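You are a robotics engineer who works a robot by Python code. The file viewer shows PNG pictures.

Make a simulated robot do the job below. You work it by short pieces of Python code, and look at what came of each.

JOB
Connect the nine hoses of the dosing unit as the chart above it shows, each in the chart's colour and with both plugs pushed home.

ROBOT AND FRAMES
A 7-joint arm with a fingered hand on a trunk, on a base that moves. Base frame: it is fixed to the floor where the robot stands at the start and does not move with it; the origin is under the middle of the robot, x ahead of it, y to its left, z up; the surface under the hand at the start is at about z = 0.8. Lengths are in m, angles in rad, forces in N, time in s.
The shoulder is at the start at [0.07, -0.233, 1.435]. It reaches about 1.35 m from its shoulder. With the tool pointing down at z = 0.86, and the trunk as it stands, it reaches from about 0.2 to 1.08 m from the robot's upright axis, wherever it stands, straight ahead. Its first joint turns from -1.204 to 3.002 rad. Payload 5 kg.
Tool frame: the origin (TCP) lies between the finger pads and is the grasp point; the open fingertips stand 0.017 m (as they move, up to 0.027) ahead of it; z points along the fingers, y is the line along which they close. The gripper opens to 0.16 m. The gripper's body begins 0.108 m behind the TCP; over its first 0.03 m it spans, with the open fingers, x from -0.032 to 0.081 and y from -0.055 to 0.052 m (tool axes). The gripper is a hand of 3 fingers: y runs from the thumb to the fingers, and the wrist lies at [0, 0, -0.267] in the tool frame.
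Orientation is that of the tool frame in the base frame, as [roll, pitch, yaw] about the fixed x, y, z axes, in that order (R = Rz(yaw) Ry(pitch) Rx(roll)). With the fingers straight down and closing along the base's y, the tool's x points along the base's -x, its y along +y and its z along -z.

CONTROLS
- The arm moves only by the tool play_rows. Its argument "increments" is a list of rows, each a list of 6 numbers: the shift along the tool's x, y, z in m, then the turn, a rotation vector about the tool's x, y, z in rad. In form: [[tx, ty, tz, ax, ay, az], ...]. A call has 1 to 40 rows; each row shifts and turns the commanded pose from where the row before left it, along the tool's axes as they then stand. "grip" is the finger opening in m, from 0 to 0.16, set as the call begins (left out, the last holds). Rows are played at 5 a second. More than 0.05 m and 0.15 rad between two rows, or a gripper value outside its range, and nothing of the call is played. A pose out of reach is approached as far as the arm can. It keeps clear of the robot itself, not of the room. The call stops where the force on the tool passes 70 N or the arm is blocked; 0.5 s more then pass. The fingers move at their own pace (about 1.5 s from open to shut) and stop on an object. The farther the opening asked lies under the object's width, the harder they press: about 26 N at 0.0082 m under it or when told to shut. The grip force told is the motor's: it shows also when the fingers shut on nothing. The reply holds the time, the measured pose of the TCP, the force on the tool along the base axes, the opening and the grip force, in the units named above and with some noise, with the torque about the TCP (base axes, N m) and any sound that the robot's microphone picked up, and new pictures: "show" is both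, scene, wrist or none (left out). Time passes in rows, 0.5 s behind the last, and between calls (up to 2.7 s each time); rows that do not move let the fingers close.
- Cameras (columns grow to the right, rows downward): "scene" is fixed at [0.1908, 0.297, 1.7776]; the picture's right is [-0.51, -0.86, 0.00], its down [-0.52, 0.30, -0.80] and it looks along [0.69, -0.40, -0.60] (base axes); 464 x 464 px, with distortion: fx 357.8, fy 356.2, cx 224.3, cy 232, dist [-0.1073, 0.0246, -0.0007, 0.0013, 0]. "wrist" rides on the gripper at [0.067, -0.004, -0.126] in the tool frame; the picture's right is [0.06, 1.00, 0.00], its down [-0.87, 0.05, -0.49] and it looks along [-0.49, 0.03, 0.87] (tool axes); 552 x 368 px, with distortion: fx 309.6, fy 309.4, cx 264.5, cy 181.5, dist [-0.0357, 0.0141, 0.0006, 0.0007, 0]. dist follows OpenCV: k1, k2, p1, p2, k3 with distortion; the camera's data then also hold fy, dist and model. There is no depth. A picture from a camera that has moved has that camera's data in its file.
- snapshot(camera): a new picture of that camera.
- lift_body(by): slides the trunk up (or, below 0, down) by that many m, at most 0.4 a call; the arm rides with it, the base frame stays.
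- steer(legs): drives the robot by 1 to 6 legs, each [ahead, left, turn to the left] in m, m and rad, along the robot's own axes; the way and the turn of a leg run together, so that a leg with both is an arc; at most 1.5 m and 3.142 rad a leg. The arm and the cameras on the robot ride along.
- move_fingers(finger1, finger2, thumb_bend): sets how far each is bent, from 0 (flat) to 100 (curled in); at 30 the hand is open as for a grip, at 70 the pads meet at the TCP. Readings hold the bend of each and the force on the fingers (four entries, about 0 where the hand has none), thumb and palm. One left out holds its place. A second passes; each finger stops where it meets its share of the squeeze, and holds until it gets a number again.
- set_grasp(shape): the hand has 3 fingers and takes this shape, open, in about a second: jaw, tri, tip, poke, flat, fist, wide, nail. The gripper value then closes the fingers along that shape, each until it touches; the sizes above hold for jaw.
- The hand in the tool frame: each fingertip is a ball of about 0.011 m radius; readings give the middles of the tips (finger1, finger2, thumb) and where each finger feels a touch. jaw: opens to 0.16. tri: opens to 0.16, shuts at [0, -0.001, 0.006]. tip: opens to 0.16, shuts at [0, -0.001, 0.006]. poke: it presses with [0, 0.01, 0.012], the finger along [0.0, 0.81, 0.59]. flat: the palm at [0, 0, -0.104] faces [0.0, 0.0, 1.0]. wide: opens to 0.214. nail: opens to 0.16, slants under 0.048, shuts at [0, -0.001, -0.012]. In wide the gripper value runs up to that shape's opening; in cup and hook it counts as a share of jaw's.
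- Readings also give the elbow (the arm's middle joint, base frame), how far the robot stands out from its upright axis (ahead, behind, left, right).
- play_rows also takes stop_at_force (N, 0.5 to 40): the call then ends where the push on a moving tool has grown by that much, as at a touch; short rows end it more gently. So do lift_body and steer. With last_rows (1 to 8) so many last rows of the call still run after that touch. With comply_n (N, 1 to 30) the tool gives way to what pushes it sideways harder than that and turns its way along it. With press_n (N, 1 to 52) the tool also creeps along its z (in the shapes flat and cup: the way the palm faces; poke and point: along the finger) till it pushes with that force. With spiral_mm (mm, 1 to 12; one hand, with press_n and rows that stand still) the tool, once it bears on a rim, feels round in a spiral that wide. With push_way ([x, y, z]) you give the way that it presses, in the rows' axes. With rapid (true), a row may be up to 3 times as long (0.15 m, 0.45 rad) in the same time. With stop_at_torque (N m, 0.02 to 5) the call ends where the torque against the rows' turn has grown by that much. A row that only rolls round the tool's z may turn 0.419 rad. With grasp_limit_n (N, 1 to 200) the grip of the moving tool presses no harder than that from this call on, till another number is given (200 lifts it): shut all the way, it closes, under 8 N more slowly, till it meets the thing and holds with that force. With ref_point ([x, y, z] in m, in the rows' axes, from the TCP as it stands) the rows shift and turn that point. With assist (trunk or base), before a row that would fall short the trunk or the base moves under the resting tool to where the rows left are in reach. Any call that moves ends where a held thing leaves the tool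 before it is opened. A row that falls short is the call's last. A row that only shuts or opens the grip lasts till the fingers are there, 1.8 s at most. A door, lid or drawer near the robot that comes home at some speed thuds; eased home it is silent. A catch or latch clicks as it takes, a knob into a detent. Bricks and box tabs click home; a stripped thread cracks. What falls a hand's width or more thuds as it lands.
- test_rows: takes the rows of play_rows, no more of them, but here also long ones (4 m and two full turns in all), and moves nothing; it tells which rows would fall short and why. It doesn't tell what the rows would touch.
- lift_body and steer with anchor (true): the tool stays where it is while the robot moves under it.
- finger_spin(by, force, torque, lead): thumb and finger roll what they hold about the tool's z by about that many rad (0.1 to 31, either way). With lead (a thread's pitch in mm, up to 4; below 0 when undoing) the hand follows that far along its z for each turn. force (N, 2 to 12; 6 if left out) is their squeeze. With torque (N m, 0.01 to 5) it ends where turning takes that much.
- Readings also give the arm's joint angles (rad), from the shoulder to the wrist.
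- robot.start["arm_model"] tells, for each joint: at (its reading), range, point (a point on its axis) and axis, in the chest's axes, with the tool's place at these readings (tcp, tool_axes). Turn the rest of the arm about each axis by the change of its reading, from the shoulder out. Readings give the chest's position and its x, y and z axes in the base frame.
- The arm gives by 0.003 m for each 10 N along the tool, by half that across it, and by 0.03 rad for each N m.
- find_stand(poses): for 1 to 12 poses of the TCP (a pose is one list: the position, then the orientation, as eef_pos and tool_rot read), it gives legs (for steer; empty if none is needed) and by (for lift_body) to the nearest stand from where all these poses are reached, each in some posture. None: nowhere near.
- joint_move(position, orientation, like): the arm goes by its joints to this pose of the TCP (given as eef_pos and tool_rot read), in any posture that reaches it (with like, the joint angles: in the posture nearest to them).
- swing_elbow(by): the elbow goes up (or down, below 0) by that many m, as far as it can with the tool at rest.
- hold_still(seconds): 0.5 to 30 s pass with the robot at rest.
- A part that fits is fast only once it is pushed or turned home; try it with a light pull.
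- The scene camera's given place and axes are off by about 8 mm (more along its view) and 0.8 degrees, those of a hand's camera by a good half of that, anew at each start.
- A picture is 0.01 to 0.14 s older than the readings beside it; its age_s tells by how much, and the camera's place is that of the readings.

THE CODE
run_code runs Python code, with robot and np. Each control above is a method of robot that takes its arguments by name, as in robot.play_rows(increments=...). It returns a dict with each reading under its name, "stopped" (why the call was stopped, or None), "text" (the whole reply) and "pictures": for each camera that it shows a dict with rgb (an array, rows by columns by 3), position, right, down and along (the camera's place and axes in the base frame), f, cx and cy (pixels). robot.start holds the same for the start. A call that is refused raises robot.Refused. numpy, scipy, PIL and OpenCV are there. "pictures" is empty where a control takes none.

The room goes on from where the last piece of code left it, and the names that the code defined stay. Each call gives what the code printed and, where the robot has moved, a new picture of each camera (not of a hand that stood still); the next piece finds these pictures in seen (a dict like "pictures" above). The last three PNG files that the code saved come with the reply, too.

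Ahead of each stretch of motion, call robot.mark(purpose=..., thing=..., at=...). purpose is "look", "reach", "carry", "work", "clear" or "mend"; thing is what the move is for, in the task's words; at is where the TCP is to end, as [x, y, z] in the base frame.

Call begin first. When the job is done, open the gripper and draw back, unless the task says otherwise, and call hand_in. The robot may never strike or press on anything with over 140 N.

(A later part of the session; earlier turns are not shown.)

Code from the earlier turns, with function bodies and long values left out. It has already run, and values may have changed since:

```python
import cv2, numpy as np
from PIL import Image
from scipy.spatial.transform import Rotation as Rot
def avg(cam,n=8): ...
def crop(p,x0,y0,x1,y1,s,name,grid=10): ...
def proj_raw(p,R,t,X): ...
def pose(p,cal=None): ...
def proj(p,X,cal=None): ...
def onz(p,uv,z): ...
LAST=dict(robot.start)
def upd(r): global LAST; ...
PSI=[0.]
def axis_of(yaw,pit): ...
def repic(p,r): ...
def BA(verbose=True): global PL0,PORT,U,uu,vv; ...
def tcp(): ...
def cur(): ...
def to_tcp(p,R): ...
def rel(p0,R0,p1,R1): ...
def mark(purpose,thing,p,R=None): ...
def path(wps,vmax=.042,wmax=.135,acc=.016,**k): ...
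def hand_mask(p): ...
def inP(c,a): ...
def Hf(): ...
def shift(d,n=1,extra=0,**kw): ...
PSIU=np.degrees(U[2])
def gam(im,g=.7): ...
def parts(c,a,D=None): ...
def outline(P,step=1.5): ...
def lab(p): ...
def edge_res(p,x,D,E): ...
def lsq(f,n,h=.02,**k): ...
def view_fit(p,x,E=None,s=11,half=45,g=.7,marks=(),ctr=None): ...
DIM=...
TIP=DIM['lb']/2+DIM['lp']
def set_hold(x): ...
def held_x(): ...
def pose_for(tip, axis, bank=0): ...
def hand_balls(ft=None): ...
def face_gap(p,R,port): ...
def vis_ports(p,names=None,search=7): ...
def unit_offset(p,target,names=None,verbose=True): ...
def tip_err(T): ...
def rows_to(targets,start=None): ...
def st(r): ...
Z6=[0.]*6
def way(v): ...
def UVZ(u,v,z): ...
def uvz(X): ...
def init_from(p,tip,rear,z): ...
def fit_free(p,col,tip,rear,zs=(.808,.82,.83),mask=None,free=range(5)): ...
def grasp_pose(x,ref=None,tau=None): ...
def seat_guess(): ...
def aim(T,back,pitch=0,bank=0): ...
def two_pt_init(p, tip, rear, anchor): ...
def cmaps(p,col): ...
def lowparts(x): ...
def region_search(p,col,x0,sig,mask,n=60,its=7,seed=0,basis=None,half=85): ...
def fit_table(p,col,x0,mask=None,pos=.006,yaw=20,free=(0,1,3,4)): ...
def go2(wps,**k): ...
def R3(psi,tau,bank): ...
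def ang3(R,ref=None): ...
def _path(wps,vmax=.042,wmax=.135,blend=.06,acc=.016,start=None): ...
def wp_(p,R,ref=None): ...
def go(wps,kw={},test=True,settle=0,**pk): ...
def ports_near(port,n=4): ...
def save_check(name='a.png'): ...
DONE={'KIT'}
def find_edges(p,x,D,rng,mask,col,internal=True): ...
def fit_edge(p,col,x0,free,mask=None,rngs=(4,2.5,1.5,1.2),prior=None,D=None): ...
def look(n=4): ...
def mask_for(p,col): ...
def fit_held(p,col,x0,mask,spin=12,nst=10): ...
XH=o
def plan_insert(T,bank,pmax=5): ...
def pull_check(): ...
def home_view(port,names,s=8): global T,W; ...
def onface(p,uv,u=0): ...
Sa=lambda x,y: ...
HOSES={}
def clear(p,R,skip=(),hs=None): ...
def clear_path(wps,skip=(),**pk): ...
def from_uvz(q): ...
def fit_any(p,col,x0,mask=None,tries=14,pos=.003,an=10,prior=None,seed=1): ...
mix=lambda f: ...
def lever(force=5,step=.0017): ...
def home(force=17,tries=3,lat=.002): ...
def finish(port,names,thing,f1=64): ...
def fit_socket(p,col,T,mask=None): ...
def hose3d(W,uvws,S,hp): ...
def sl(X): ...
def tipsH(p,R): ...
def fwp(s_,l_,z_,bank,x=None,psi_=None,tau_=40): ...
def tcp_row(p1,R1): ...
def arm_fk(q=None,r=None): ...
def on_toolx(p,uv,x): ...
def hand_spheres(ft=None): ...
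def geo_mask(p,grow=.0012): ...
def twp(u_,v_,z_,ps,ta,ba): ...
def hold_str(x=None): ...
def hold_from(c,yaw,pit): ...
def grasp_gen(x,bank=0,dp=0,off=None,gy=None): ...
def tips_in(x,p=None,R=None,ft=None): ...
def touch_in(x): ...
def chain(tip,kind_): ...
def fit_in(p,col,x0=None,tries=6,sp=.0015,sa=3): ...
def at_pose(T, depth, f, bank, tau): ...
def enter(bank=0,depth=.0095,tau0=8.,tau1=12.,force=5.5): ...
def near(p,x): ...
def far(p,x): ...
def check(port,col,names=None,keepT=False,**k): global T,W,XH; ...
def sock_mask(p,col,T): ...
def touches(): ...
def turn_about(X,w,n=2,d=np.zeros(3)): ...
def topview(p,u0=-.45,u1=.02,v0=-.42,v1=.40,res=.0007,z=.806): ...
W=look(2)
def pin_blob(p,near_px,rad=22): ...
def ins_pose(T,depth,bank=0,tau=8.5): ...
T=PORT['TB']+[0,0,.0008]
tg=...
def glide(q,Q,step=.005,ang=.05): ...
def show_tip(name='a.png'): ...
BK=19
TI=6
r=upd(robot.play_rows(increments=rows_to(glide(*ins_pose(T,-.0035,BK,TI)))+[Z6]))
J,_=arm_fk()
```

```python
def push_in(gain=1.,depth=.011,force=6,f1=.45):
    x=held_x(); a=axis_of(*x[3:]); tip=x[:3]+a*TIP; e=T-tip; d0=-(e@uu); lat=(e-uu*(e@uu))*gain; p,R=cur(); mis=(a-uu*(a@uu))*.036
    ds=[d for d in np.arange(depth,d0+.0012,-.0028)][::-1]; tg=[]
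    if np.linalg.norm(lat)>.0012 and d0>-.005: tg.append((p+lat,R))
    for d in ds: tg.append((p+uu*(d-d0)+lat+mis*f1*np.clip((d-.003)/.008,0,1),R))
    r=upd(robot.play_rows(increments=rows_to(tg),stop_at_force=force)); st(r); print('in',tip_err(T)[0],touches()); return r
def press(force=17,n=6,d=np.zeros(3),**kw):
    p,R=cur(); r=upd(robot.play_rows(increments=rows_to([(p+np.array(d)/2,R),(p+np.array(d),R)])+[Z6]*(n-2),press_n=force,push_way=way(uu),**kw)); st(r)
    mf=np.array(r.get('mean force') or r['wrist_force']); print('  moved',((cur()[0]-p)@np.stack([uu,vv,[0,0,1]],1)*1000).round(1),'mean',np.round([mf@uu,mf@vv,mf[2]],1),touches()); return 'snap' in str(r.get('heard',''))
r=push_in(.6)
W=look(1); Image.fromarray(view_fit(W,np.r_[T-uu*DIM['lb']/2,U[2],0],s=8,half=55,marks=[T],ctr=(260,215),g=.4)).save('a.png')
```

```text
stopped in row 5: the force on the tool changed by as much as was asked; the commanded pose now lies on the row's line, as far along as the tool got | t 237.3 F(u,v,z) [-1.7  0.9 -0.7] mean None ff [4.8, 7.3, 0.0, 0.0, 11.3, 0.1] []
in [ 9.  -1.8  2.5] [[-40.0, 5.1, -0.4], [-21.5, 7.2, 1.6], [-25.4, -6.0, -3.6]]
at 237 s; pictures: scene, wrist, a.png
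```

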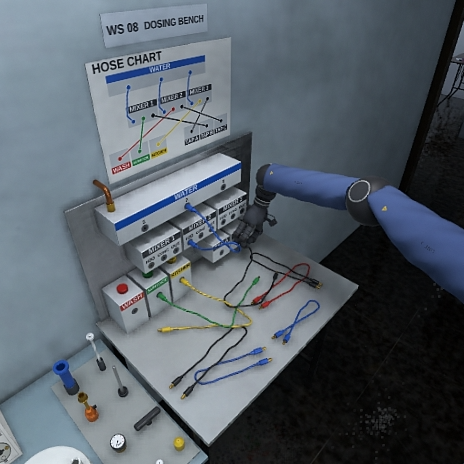

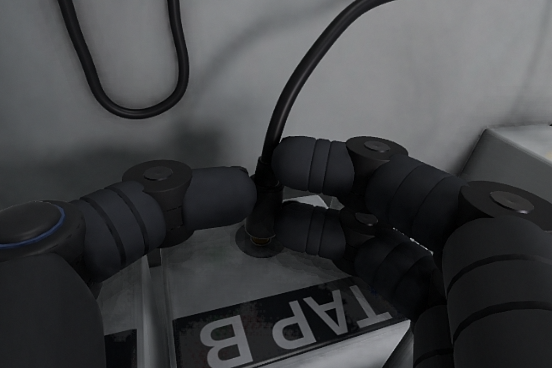

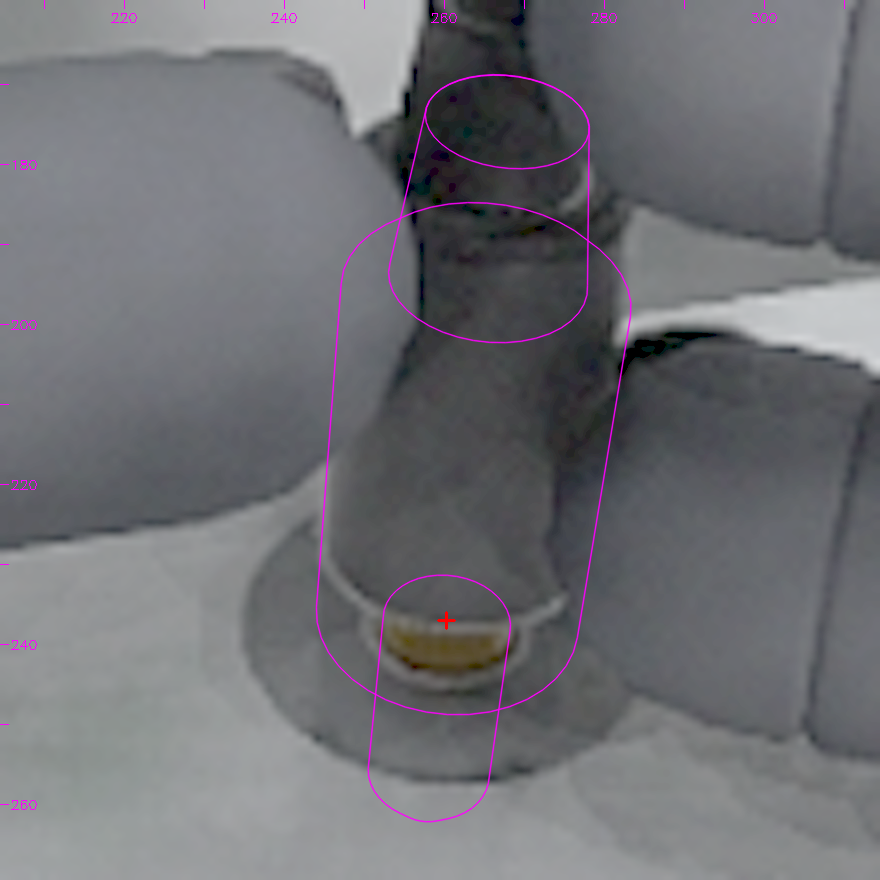

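```python
sn=press(16,8,grip=0,grasp_limit_n=24); print(LAST['fingertips'])
W=look(1); Image.fromarray(view_fit(W,np.r_[T-uu*DIM['lb']/2,U[2],0],s=8,half=55,marks=[T],ctr=(260,215),g=.4)).save('a.png')
```

```text
None | t 239.0 F(u,v,z) [-14.9   2.7   4. ] mean [-11.53, -1.51, 2.7] ff [11.5, 15.6, 0.0, 0.1, 21.9, 0.0] []
  moved [ 4.5 -1.2 -0.8] mean [-11.5   1.7   2.7] [[-36.3, 3.7, -1.2], [-14.3, 6.9, 0.6], [-24.0, -8.0, -3.7]]
[[0.0149, 0.0103, -0.0107], [-0.015, 0.0135, -0.0101], [-0.0002, -0.0151, -0.0125]]
at 239 s; pictures: scene, wrist, a.png
```

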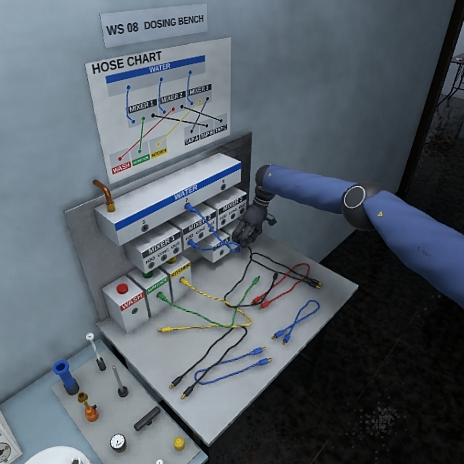

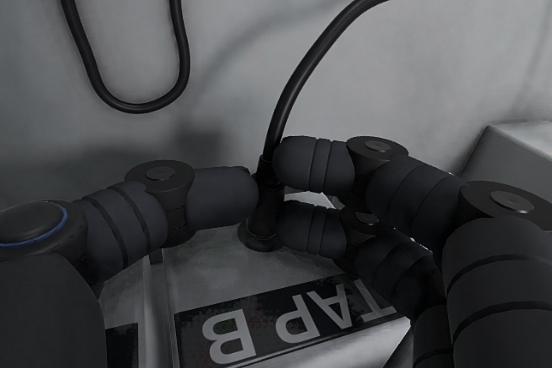

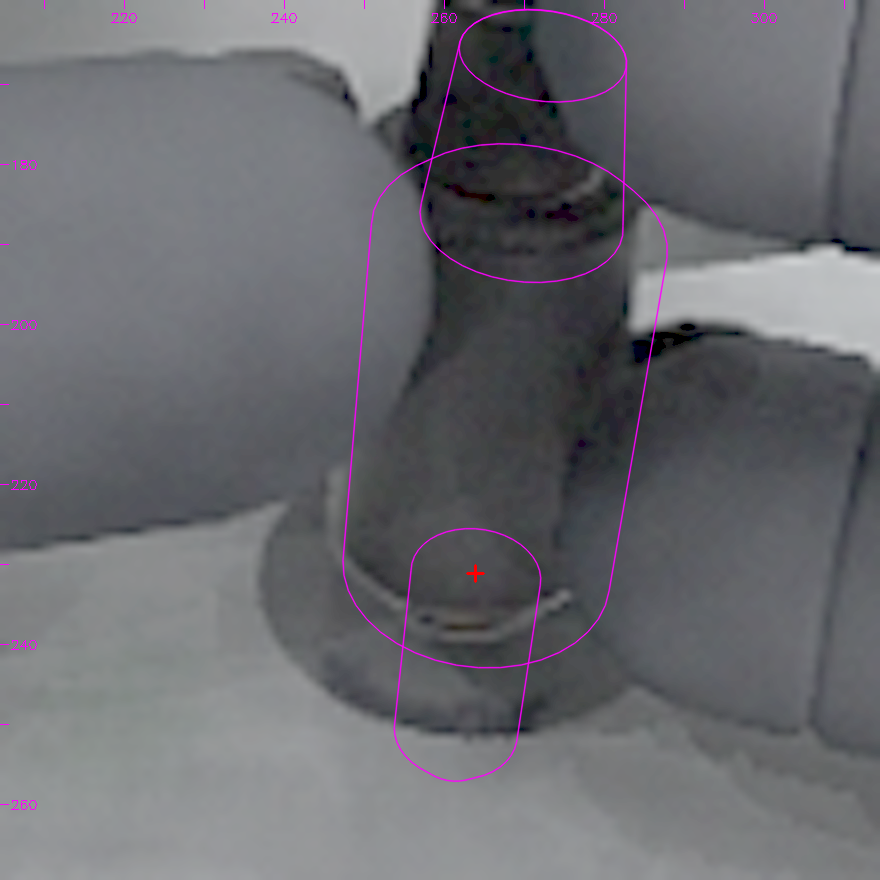

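```python
sn=press(19,7,d=vv*.0008+[0,0,.0014]); print(LAST['fingertips'])
W=look(1); Image.fromarray(view_fit(W,np.r_[T-uu*DIM['lb']/2,U[2],0],s=8,half=55,marks=[T],ctr=(260,215),g=.4)).save('a.png')
```

```text
None | t 240.6 F(u,v,z) [-17.8   1.7   2.3] mean [-12.01, -3.04, 1.07] ff [11.3, 15.0, 0.1, 0.0, 21.9, 0.0] [('heard', 'snap')]
  moved [4.  0.3 1.6] mean [-12.4   0.3   1.1] [[-33.6, 4.0, -0.8], [-11.7, 8.0, 4.5], [-19.3, -7.1, -2.4]]
[[0.0149, 0.0103, -0.0107], [-0.015, 0.0135, -0.0101], [-0.0002, -0.0162, -0.014]]
at 241 s; pictures: scene, wrist, a.png
```

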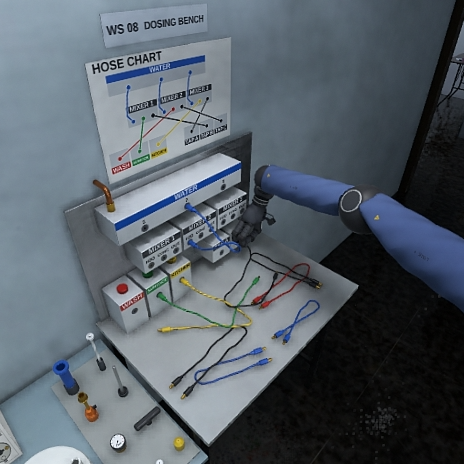

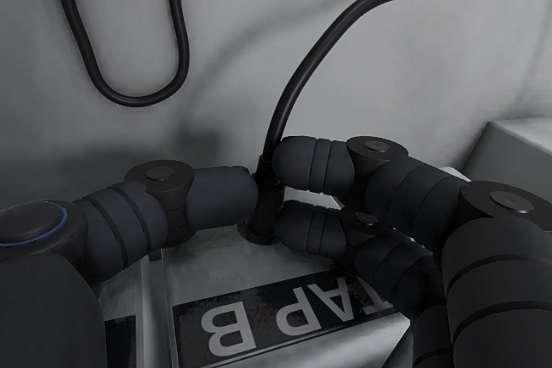

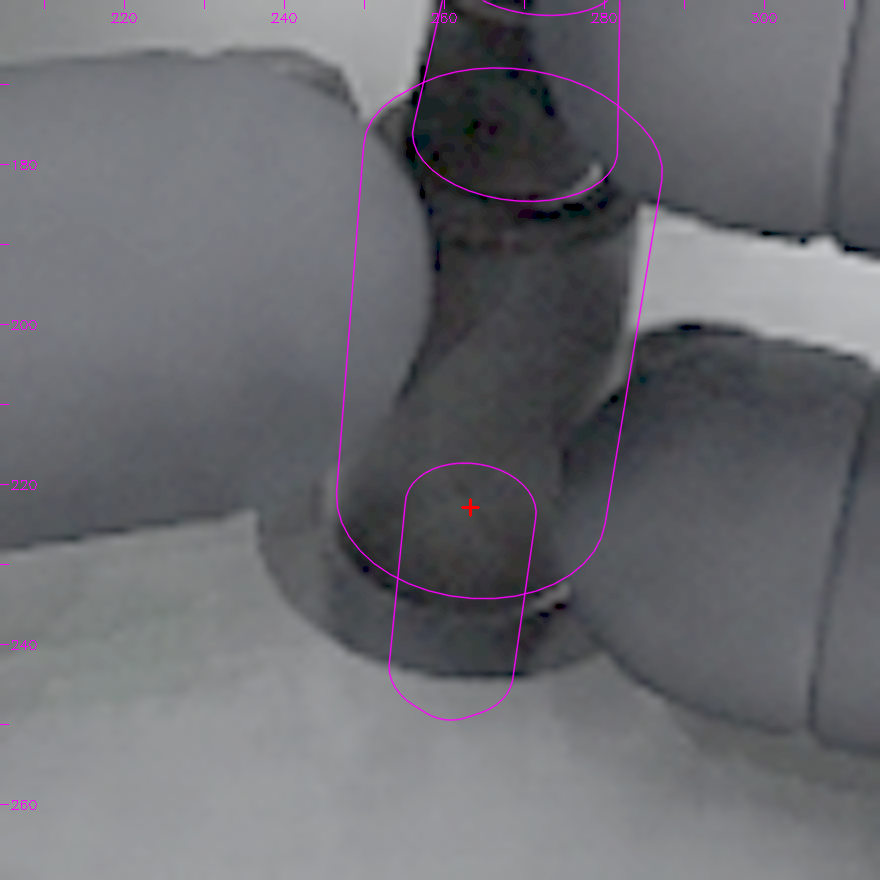

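```python
r=pull_check(); DONE.add('TB')
S=avg('scene',8); Image.fromarray(topview(S,res=.0006)).save('t.png'); crop(S,190,225,310,345,8,'s.png',10)
```

```text
None | t 242.0 F(u,v,z) [ 4.   0.9 -0.1] mean [1.83, -0.75, 0.02] ff [8.8, 11.8, 0.0, 0.0, 21.1, 0.0] []
  pull moved -2.7
at 242 s; pictures: scene, wrist, t.png, s.png
```

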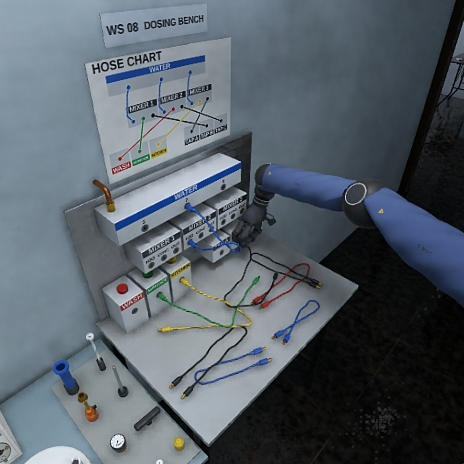

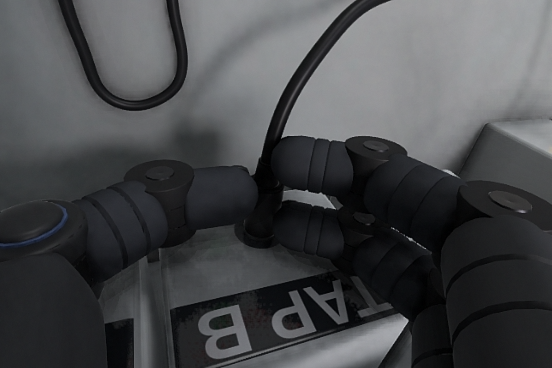

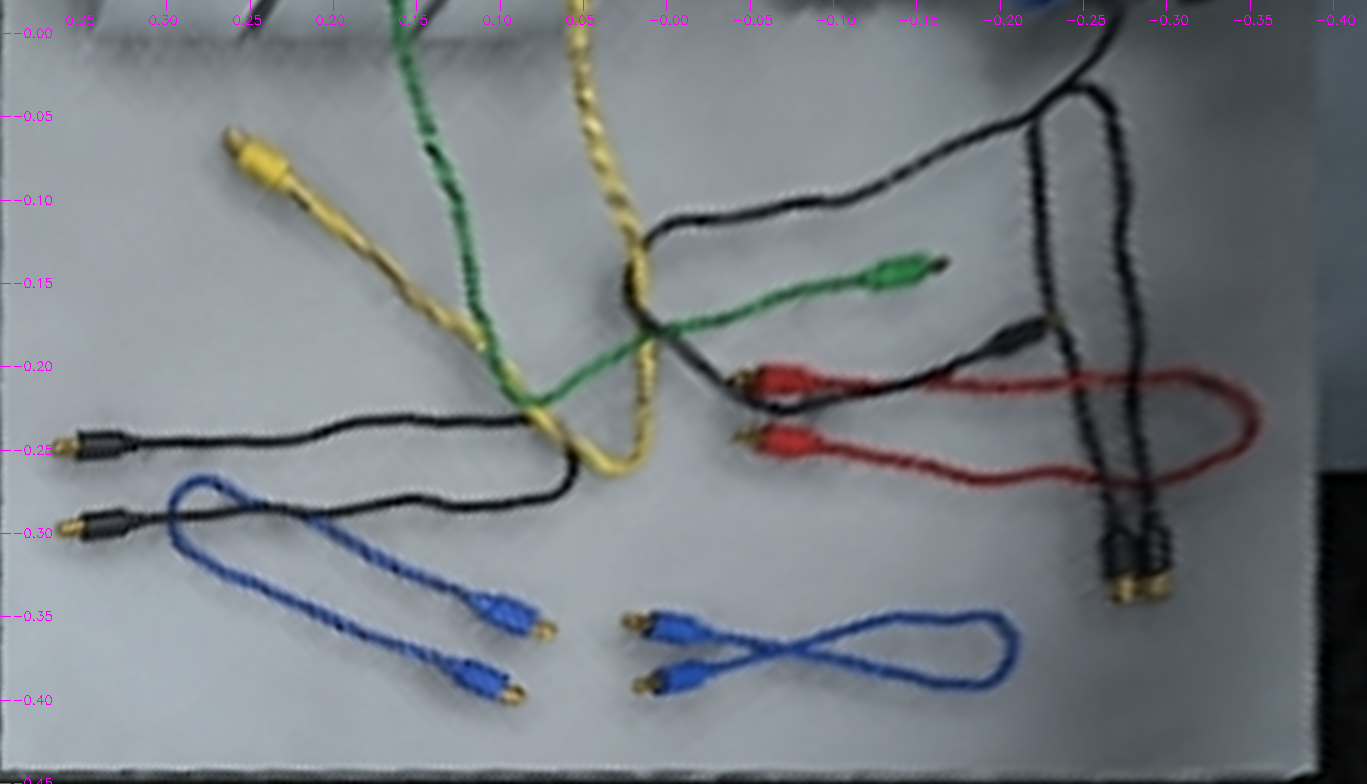

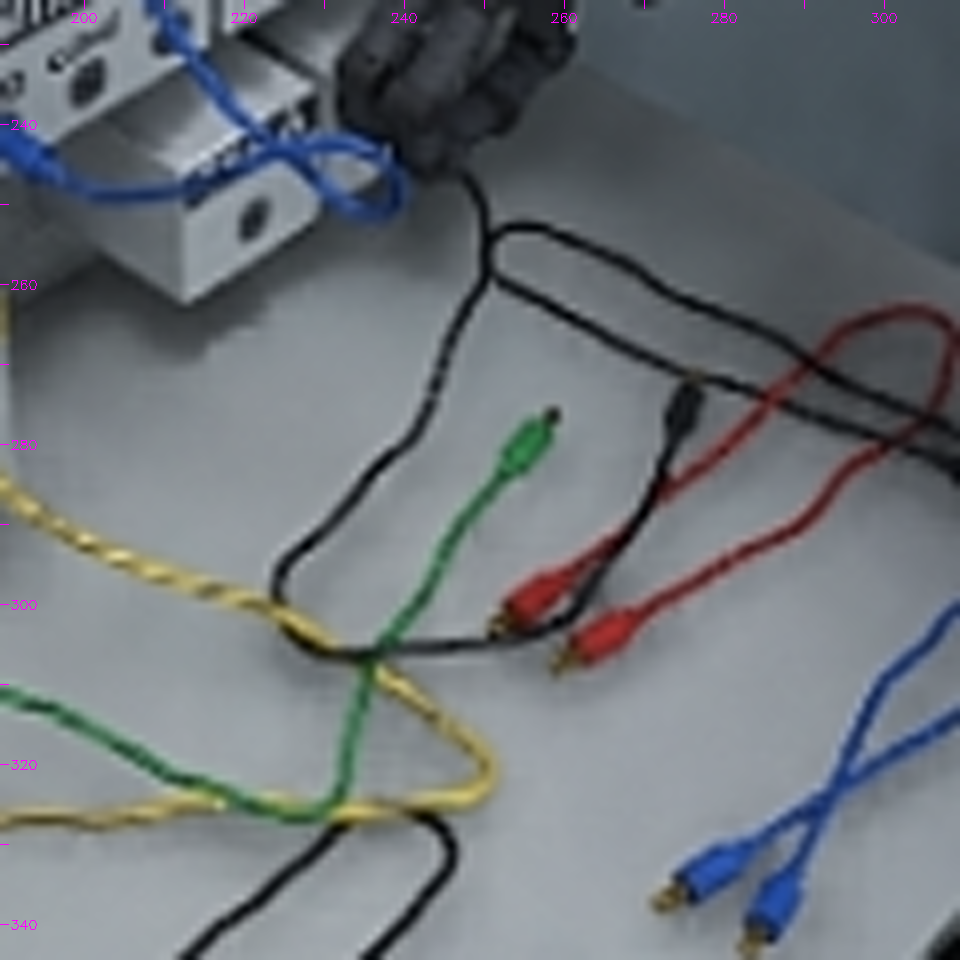

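```python
def go_from_port(wps,grip=.022,up=.022,**k):
    # open, rise off the seated plug, then on along the way points
    p,R=cur(); q=p-R[:,2]*up-uu*.008; pre=[(p,R),(p+(q-p)*.25,R)]
    rows,poses=path([wp_(q,R)]+wps,start=pre[-1],**k); rows=rows_to(pre)+rows
    t=robot.test_rows(increments=rows[:40])
    if not t['text'].startswith('every row'): raise RuntimeError(t['text'])
    best={}
    for i,(p_,R_) in enumerate(poses[2:]):
        for k_,v in clear(p_,R_).items():
            if k_ not in best or v[0]<best[k_][0]: best[k_]=v+(i,)
    print(best)
    r=upd(robot.play_rows(increments=rows[:40],grip=grip,grasp_limit_n=12)); p,R=cur(); PSI[0]=ang3(R,wps[-1][1])[0]
    print(len(rows),'rows; err',((p-wps[-1][0])*1000).round(1),np.round(ang3(R,PSI[0]),1)); st(r); return r
def pick_pose(x,bank=-14,dp=-1.5,fwd=.0135,gy=-2,h=.009):
    x=np.r_[x[:4],0]; return grasp_gen(x,bank,dp,[fwd,-.0005,-h],gy)
HOSES['yel']=[(0,.1,.885),(-.05,.097,.883),(-.1,.08,.865),(-.16,.04,.83),(-.25,.02,.812)]
xk=np.r_[UVZ(-.182,-.208,.808),np.radians(PSIU-66),0]; G,Rg=pick_pose(xk); mark('reach','black hose plug',G,Rg)
r=go_from_port([(UVZ(-.13,-.21,.915),-15,4,3),wp_(G+[0,0,.032],Rg)],grip=.02,blend=.03)
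W=look(3); Image.fromarray(gam(crop(W,0,0,552,368,2,None,20),.6)).save('a.png')
```

```text
{'table': (34, 'f2', 10), 'unit': (36, 'f2-TB', 0), 'plugs': (19, 'f2-TB', 0), 'blue': (160, 'wrist', 9), 'yel': (180, 'f1', 10), 'grn': (244, 'cam', 10)}
15 rows; err [-0.9 -0.3 -1.7] [-48.    1.2 -14. ]
None | t 246.8 F(u,v,z) [-0.3  0.2 -0.4] mean None ff [0.0, 0.1, 0.0, 0.0, 0.0, 0.0] []
at 247 s; pictures: scene, wrist, a.png
```

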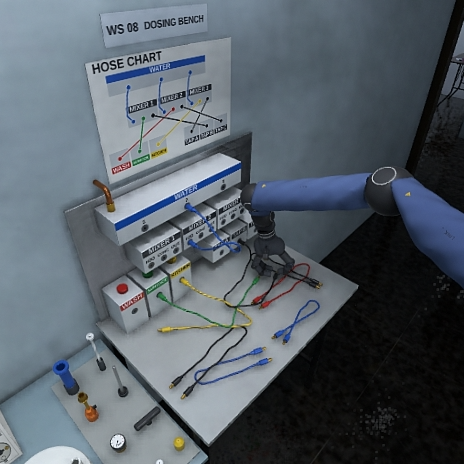

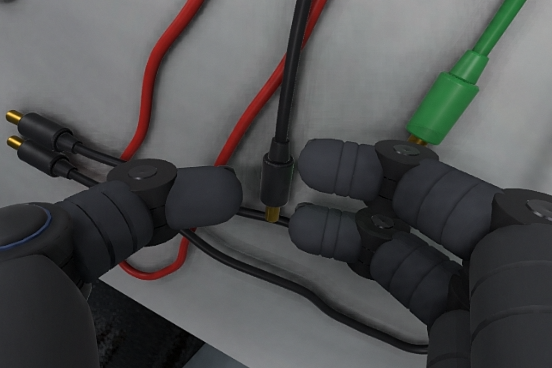

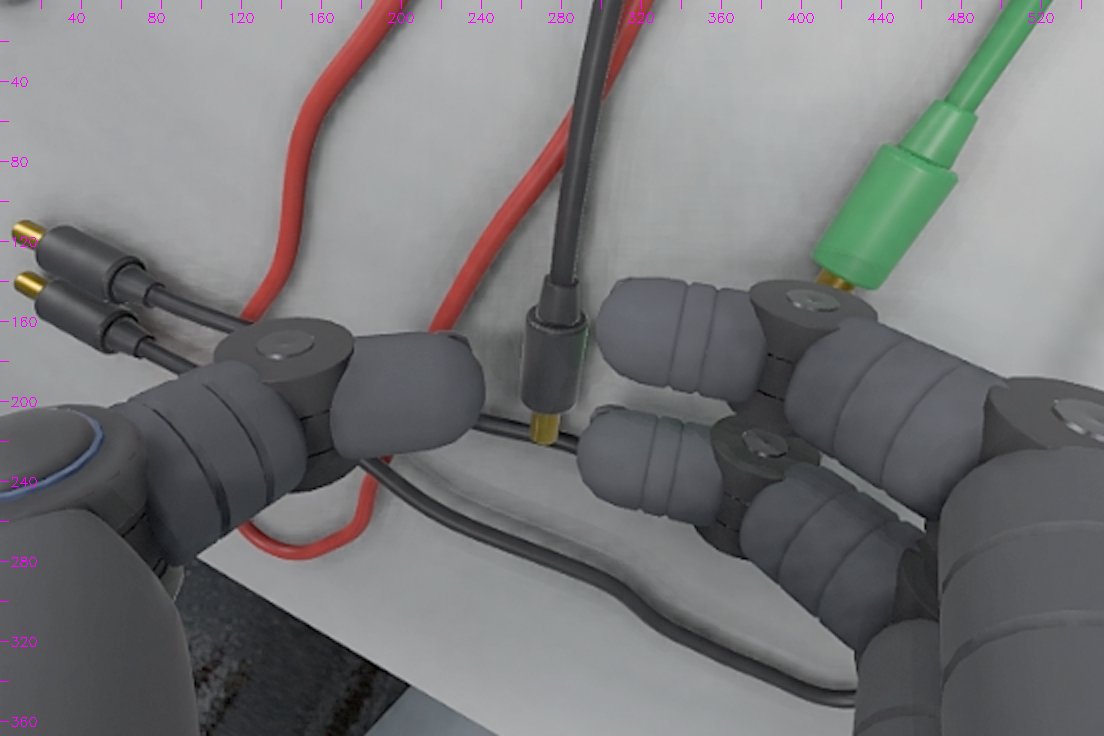

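```python
def fit_lying(p,col,tip,rear,z=.808):
    x0=init_from(p,tip,rear,z); m=mask_for(p,col)
    o=fit_edge(p,col,x0,(0,1,3,4),mask=m,rngs=(2.5,1.5,1.2),prior=lambda y:np.r_[y[4]/.15]); x=o[0]
    print('plug uvz',uvz(x[:3]),'yaw,pitch',np.degrees(x[3:]).round(1),'rel',round(np.degrees(x[3])-PSIU,1),'fit',round(o[2],2),o[3],len(o[1])); return o
def plug_balls(x):
    a=axis_of(*x[3:5]); return [(x[:3]+a*s_,r_) for s_,r_ in[(-.008,.0082),(-.003,.008),(.003,.008),(.008,.0082),(.019,.0039),(.025,.0039),(-.018,.005),(-.024,.0035)]]
def hose_balls(P):
    P=np.array(P); return [(q,.0031) for a_,b_ in zip(P,P[1:]) for q in np.linspace(a_,b_,max(2,int(np.linalg.norm(a_-b_)/.003)))]
def gaps(p,R,obs,ft=None):
    C,Rr,Nm=hand_spheres(ft); pt,Rt=to_tcp(p,R); X=pt+C@Rt.T; out={}
    for k,B_ in obs.items():
        Q=np.array([b[0] for b in B_]); r_=np.array([b[1] for b in B_]); g=np.linalg.norm(X[:,None]-Q[None],axis=2)-Rr[:,None]-r_; i=g.min(1).argmin(); out[k]=(round(g.min()*1000,1),Nm[i])
    g=X[:,2]-Rr-.8; out['table']=(round(g.min()*1000,1),Nm[g.argmin()]); return out
ok_=fit_lying(W,'K',(271.5,219),(278.5,159)); og=fit_lying(W,'G',(408,152),(458,80))
Image.fromarray(np.hstack([view_fit(W,ok_[0],ok_[1],s=8,half=50,g=.5),view_fit(W,og[0],og[1],s=6,half=66,g=.5)[:800] if False else cv2.resize(view_fit(W,og[0],og[1],s=6,half=66,g=.5),(800,800))])).save('a.png')
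obs=dict(Gb=plug_balls(og[0]),red=hose_balls(onz(W,[(283,70),(262,100),(240,130),(219,165),(205,200)],.804)),K1=hose_balls(onz(W,[(120,160),(240,211),(290,221)],.803)))
for b in(-14,-6,0,4):
    G,Rg=pick_pose(ok_[0],b); print(b,gaps(G,Rg,obs))
```

```text
plug uvz [-0.1838 -0.2095  0.808 ] yaw,pitch [-50.   -3.9] rel -65.8 fit 0.31 58 81
plug uvz [-0.1453 -0.1373  0.808 ] yaw,pitch [-64.9   2.6] rel -80.6 fit 0.07 121 122
-14 {'Gb': (np.float64(-3.3), 'f1'), 'red': (np.float64(5.1), 'th'), 'K1': (np.float64(18.1), 'f2'), 'table': (np.float64(0.5), 'f2')}
-6 {'Gb': (np.float64(1.3), 'f1'), 'red': (np.float64(2.0), 'th'), 'K1': (np.float64(18.8), 'f2'), 'table': (np.float64(3.6), 'f1')}
0 {'Gb': (np.float64(5.6), 'f1'), 'red': (np.float64(-0.3), 'th'), 'K1': (np.float64(19.4), 'f2'), 'table': (np.float64(5.8), 'th')}
4 {'Gb': (np.float64(8.7), 'f1'), 'red': (np.float64(-1.9), 'th'), 'K1': (np.float64(19.8), 'f2'), 'table': (np.float64(4.3), 'th')}
at 247 s; pictures: a.png
```

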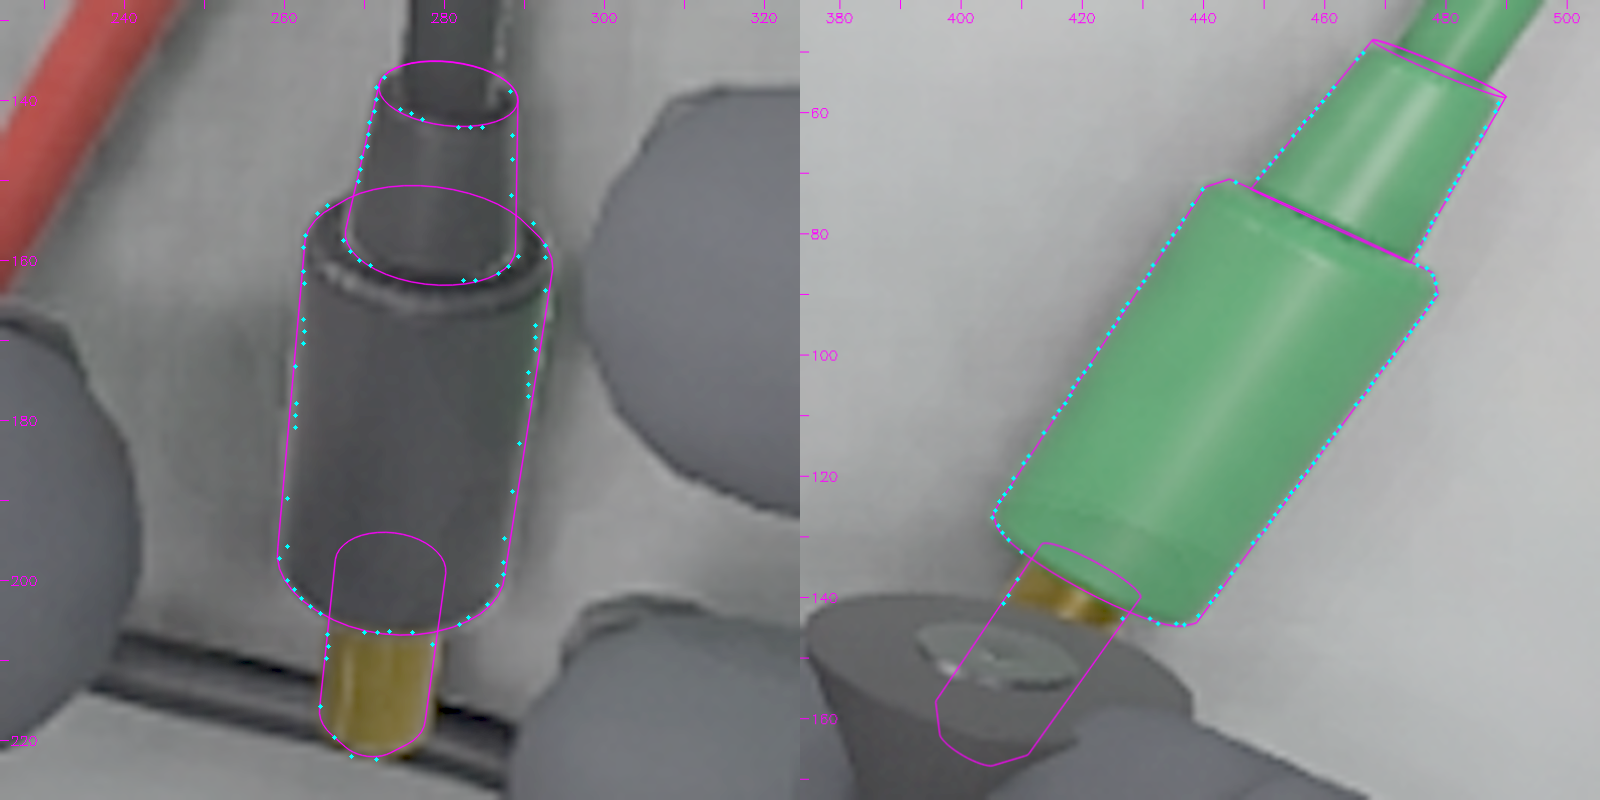

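```python
def refit(p,col,x0,free=(0,1,3,4),rad=20):
    # start from the brass pin's blob, then fit the edges
    x0=np.array(x0,float); a=axis_of(*x0[3:5]); Rr,t=pose(p); PP=[proj_raw(p,Rr,t,Q) for Q in parts(x0[:3],a)]
    m=np.zeros(p['rgb'].shape[:2],np.uint8); cv2.fillConvexPoly(m,cv2.convexHull((PP[2]*8).astype(np.int32)),1,8,3); cv2.fillConvexPoly(m,cv2.convexHull((PP[0]*8).astype(np.int32)),0,8,3)
    Y,X=np.nonzero(m); c0=np.array([X.mean(),Y.mean()])
    if col!='Y':
        try:
            c1,n=pin_blob(p,c0,rad)
            if n>.5*len(X): x0[:3]+=onz(p,[c1],x0[2])-onz(p,[c0],x0[2])
        except Exception as ex: print('no blob')
    best=None; l=np.cross([0,0,1.],a); tip=x0[:3]+a*.022
    for dy in(0,-3,3,-6,6):
        y=x0.copy(); y[3]+=np.radians(dy); y[:3]=tip-axis_of(*y[3:5])*.022
        o=fit_edge(p,col,y,free,mask=mask_for(p,col),rngs=(3,2,1.5,1.2) if col!='K' else (2,1.5,1.2),prior=lambda y:np.r_[(y[4]-x0[4])/.15,(y[2]-x0[2])/.004]); sc=o[3]-.5*(len(o[1])-o[3])
        if best is None or sc>best[0]: best=(sc,o)
    o=best[1]; print('plug uvz',uvz(o[0][:3]),'yaw,pitch',np.degrees(o[0][3:]).round(1),'fit',round(o[2],2),o[3],len(o[1]),'in hand',hold_str(o[0])); return o
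def descend(x,col,bank=-14,h=.009,via=.016,**k):
    global W,OG
    G,Rg=pick_pose(x,bank,h=h,**k); r=go2([wp_(G+[0,0,via],Rg),wp_(G,Rg)],vmax=.016,acc=.007,settle=1)
    W=look(2); OG=refit(W,col,x); o2=refit(W,col,OG[0],free=range(5)); print(tips_in(np.r_[OG[0][:4],0]),touch_in(np.r_[OG[0][:4],0]))
    Image.fromarray(view_fit(W,OG[0],OG[1],s=7,half=65,g=.5)).save('a.png')
descend(ok_[0],'K',-6,.008)
```

```text
6 rows; err mm [ 0.5  0.4 -0.5] ang [-48.1   1.4  -6.3] | None t 248.5 F [0.4, -0.2, -0.1] ff [0.0, 0.1, 0.0, 0.0, 0.0, 0.0] 
plug uvz [-0.1836 -0.2097  0.808 ] yaw,pitch [-50.  -4.] fit 0.25 74 98 in hand (array([13.9, -1.5, -7.2]), array([-1.4, -2.6]))
plug uvz [-0.183  -0.2117  0.8055] yaw,pitch [-49.3  -1.9] fit 0.21 72 79 in hand (array([16. , -1.6, -9.7]), array([-1. , -0.4]))
{'rear': [-29.7, 22.0, 4.5], 'front': [0.6, 22.5, 4.6], 'thumb': [-13.5, -19.3, 10.0]} []
at 249 s; pictures: scene, wrist, a.png
```

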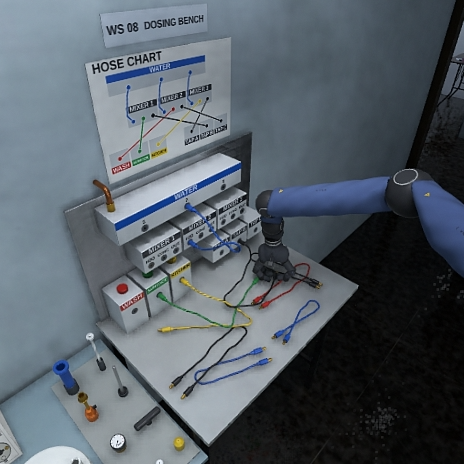

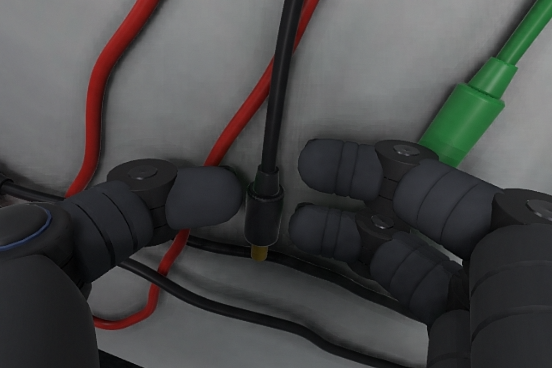

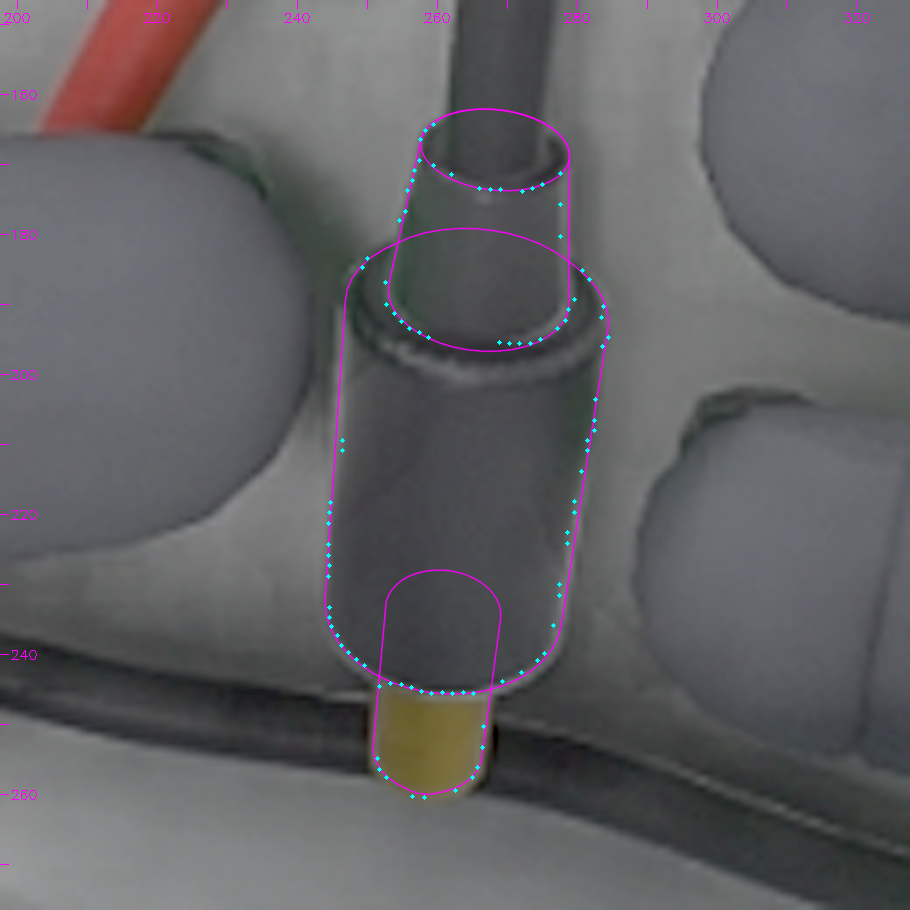

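```python
def grab(col,lim=12):
    global W,XH
    set_hold(OG[0]); c,(yw,pit)=hold_str()
    r=upd(robot.play_rows(increments=[Z6]*2,grip=0,grasp_limit_n=lim)); st(r); print(r['fingertips'],r['opening'],r['finger_force'],r.get('touch'))
    hold_from([c[0],-2,min(c[2],-7)],-2,0); W=look(2); XH=fit_in(W,col,far(W,held_x()),tries=10); set_hold(near(W,XH[0])); print(hold_str(),tips_in(held_x()))
    Image.fromarray(view_fit(W,XH[0],XH[1],s=7,half=65,g=.5)).save('a.png')
grab('K')
```

```text
None | t 249.9 F(u,v,z) [0.9 0.6 0.7] mean [0.01, 0.18, 0.38] ff [0.5, 0.0, 0.0, 0.0, 0.9, 0.1] []
[[0.0148, 0.0073, -0.0114], [-0.0144, 0.0157, -0.0108], [0.0001, -0.0201, -0.0123]] 0.0063 4.2 [[0.0095, -0.0009, -0.0072], None, [-0.0015, -0.0103, -0.0088]]
plug uvz [-0.1833 -0.2126  0.8047] yaw,pitch [-40.6  -6.2] fit 0.19 47 50 in hand (array([ 16.7,  -2.3, -10.6]), array([ 8.2, -3.7]))
(array([14.9, -2.4, -8.4]), array([ 8.2, -3.7])) {'rear': [-28.3, 14.2, 3.2], 'front': [1.6, 18.7, 5.6], 'thumb': [-17.9, -14.5, 8.6]}
at 250 s; pictures: scene, wrist, a.png
```

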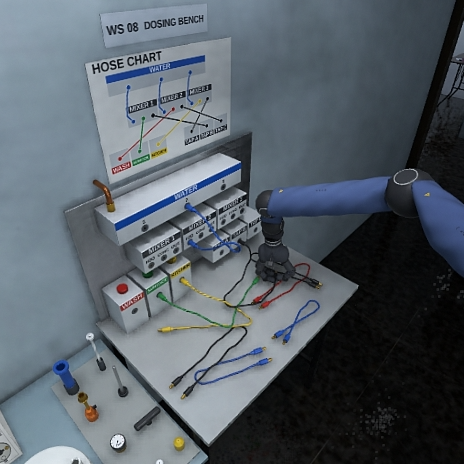

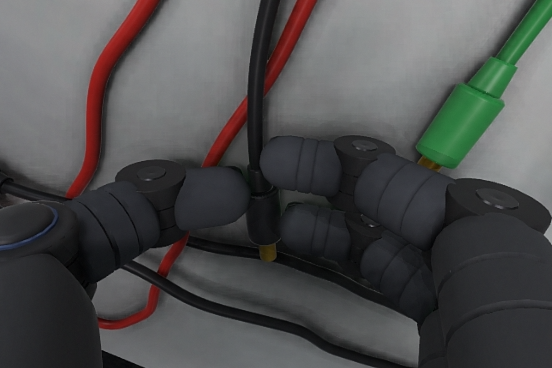

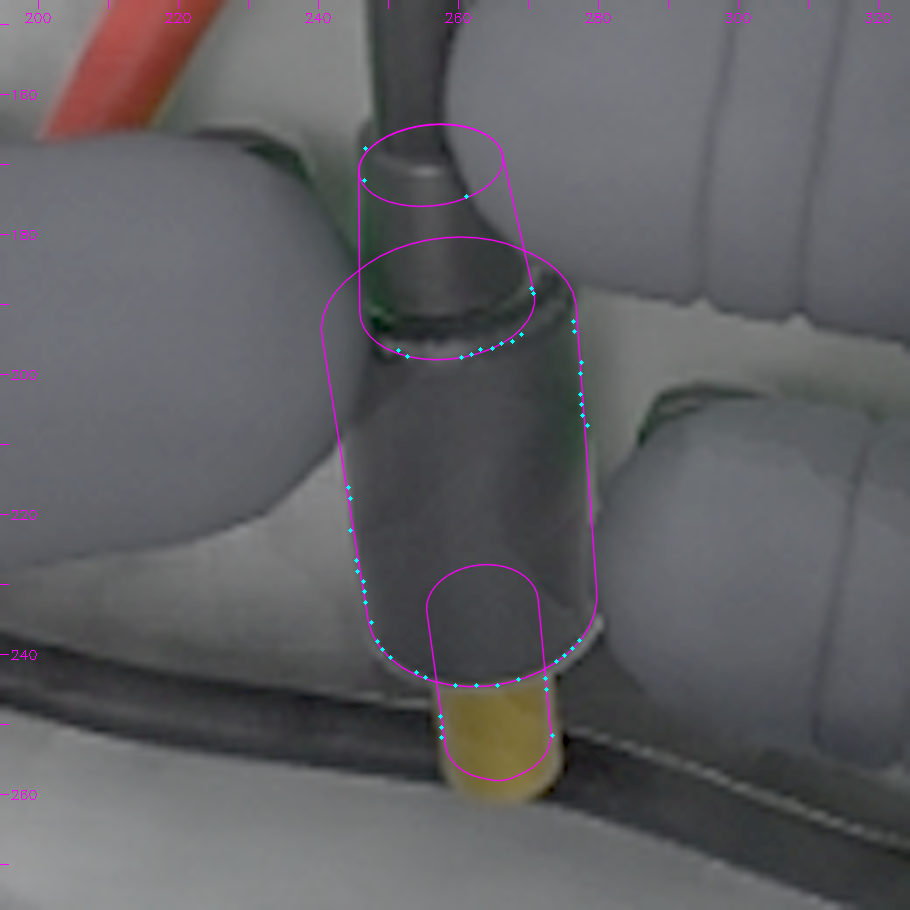

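```python
r=upd(robot.hold_still(seconds=.5)); st(r); print(r['fingertips'],r['opening'],r['finger_force'],r.get('touch'))
W=look(2); XH=refit(W,'K',far(W,held_x()),free=range(5)); set_hold(near(W,XH[0])); print(hold_str(),tips_in(held_x()),touch_in(held_x()))
Image.fromarray(view_fit(W,XH[0],XH[1],s=7,half=65,g=.5)).save('a.png')
```

```text
None | t 250.8 F(u,v,z) [ 0.7 -0.3  0.5] mean [0.17, 0.22, 0.41] ff [1.6, 3.5, 0.0, 0.0, 7.1, 0.0] []
[[0.0148, 0.0073, -0.0114], [-0.0152, 0.0156, -0.0123], [0.0011, -0.0171, -0.0132]] 0.0044 8.0 [[0.0105, -0.0009, -0.0076], [-0.0193, 0.0071, -0.0049], [-0.0028, -0.0086, -0.006]]
plug uvz [-0.1824 -0.2118  0.8056] yaw,pitch [-41.6  -7.8] fit 0.16 43 46 in hand (array([16.3, -1.2, -9.7]), array([ 7.3, -5.5]))
(array([14.6, -1.3, -7.5]), array([ 7.3, -5.5])) {'rear': [-28.4, 12.5, 1.6], 'front': [2.0, 17.5, 6.5], 'thumb': [-18.3, -12.9, 7.8]} [[-24.7, 3.5, -0.7], [6.0, 7.8, 0.7], [-12.3, -5.7, 0.6]]
at 251 s; pictures: scene, wrist, a.png
```

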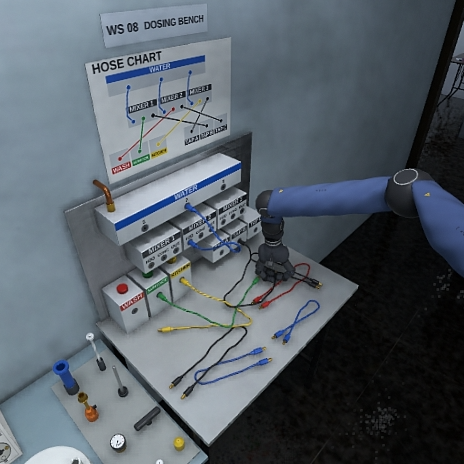

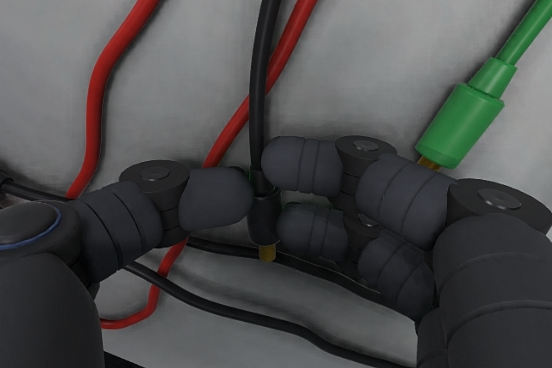

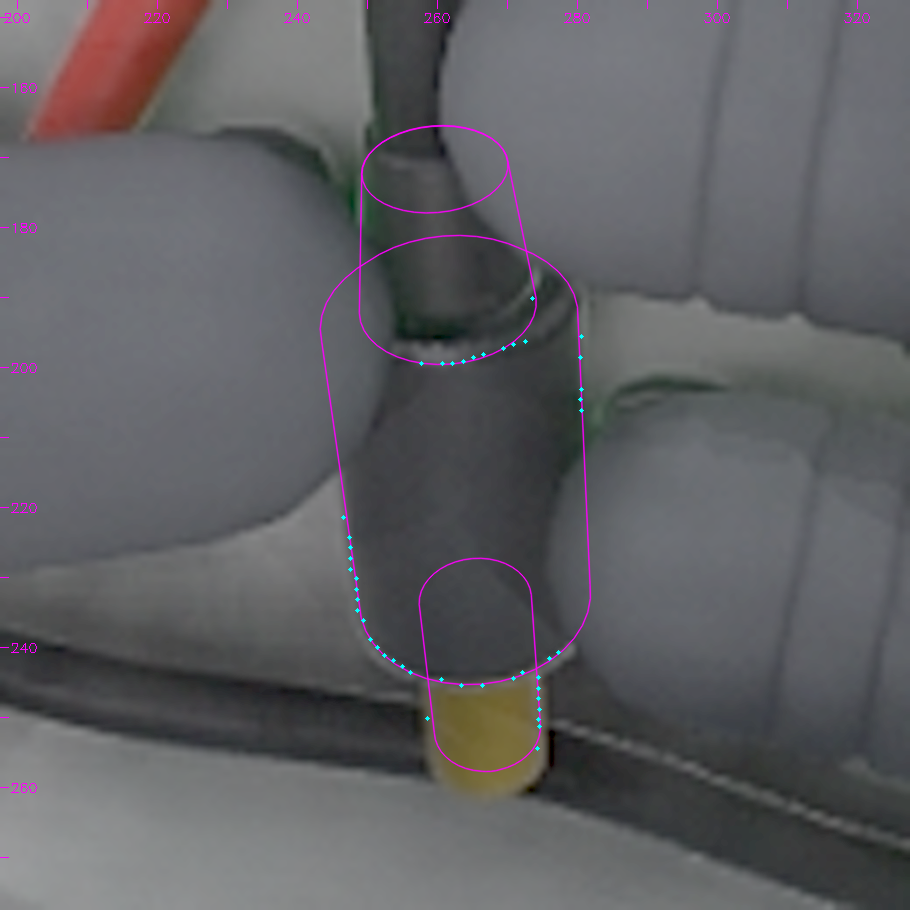

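```python
a=axis_of(OG[0][3],0); p,R=cur()
r=upd(robot.play_rows(increments=rows_to([(p,R),(p+a*.0023,R)]),grip=.016)); st(r)
def grab(col,c0=None,g=.004):
    global W,XH
    c=hold_str(OG[0])[0] if c0 is None else np.array(c0,float)
    r=upd(robot.play_rows(increments=[Z6]*4,grip=g,grasp_limit_n=14)); st(r); print(r['fingertips'],r['opening'],r['finger_force'],r.get('touch'))
    hold_from([c[0],-1.5,min(c[2],-7)],-3,0); W=look(2); XH=fit_black(W,col,far(W,held_x())); set_hold(near(W,XH[0])); print(hold_str(),tips_in(held_x()))
    Image.fromarray(view_fit(W,XH[0],XH[1],s=7,half=65,g=.5)).save('a.png')
_find_edges0=find_edges
def fit_black(p,col,x0,tries=8):
    # several starts along the axis and in pitch; the pin's edges count double
    best=None; a=axis_of(*x0[3:5]); R=cur()[1]; rng=np.random.default_rng(1); m=mask_for(p,col); t=pose(p)[1]; ry=(x0[:3]-t)/np.linalg.norm(x0[:3]-t)
    pr=lambda y:np.r_[(y[:3]-x0[:3])/.005,(y[3:]-x0[3:])/np.radians(10),(y[:3]-x0[:3])@ry/.003]
    for i in range(tries+6):
        y=(x0 if best is None or i%2 else best[1][0]).copy()
        if i: y+=np.r_[rng.normal(0,.0012,3),np.radians(rng.normal(0,3,2))]*(1 if i%2 else .5)
        try: o=fit_edge(p,col,y,range(5),mask=m,rngs=(5,3.5,2,1.5,1.2),prior=pr)
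        except Exception: continue
        x=o[0]; E=o[1]; res=abs(edge_res(p,x,DIM,E)); tipuv=proj(p,x[:3]+axis_of(*x[3:])*TIP)[0]; wt=1+2*((E[:,0]==2)&(np.linalg.norm(E[:,2:]-tipuv,axis=1)<8))
        sc=(wt*np.where(res<.5,1,-.5)).sum()-.5*(pr(x)**2).sum()
        if best is None or sc>best[0]: best=(sc,o)
    o=best[1]; print('fit',round(o[2],2),o[3],len(o[1]),'in hand',hold_str(o[0])); return o
def fit_in(p,col,x0=None,tries=6,**k): return fit_black(p,col,held_x() if x0 is None else x0,tries)
grab('K',[12,-1.5,-7.5])
```

```text
None | t 252.2 F(u,v,z) [0.4 0.7 0.1] mean None ff [0.0, 0.0, 0.0, 0.0, 0.1, 0.0] []
None | t 253.9 F(u,v,z) [0.  0.5 0.4] mean [-0.32, -0.29, 0.34] ff [0.1, 6.2, 0.0, 0.0, 9.8, 0.0] []
[[0.0151, 0.0124, -0.0126], [-0.0148, 0.0144, -0.0125], [-0.0005, -0.0154, -0.0134]] 0.0065 9.6 [None, [-0.0119, 0.007, -0.0058], [-0.005, -0.0072, -0.0047]]
fit 0.19 55 66 in hand (array([16.6, -1. , -8.9]), array([-6.3, -1.7]))
(array([14.8, -1.1, -6.8]), array([-6.3, -1.7])) {'rear': [-31.4, 10.6, 4.0], 'front': [-2.0, 16.1, 5.7], 'thumb': [-13.0, -14.9, 9.0]}
at 254 s; pictures: scene, wrist, a.png
```

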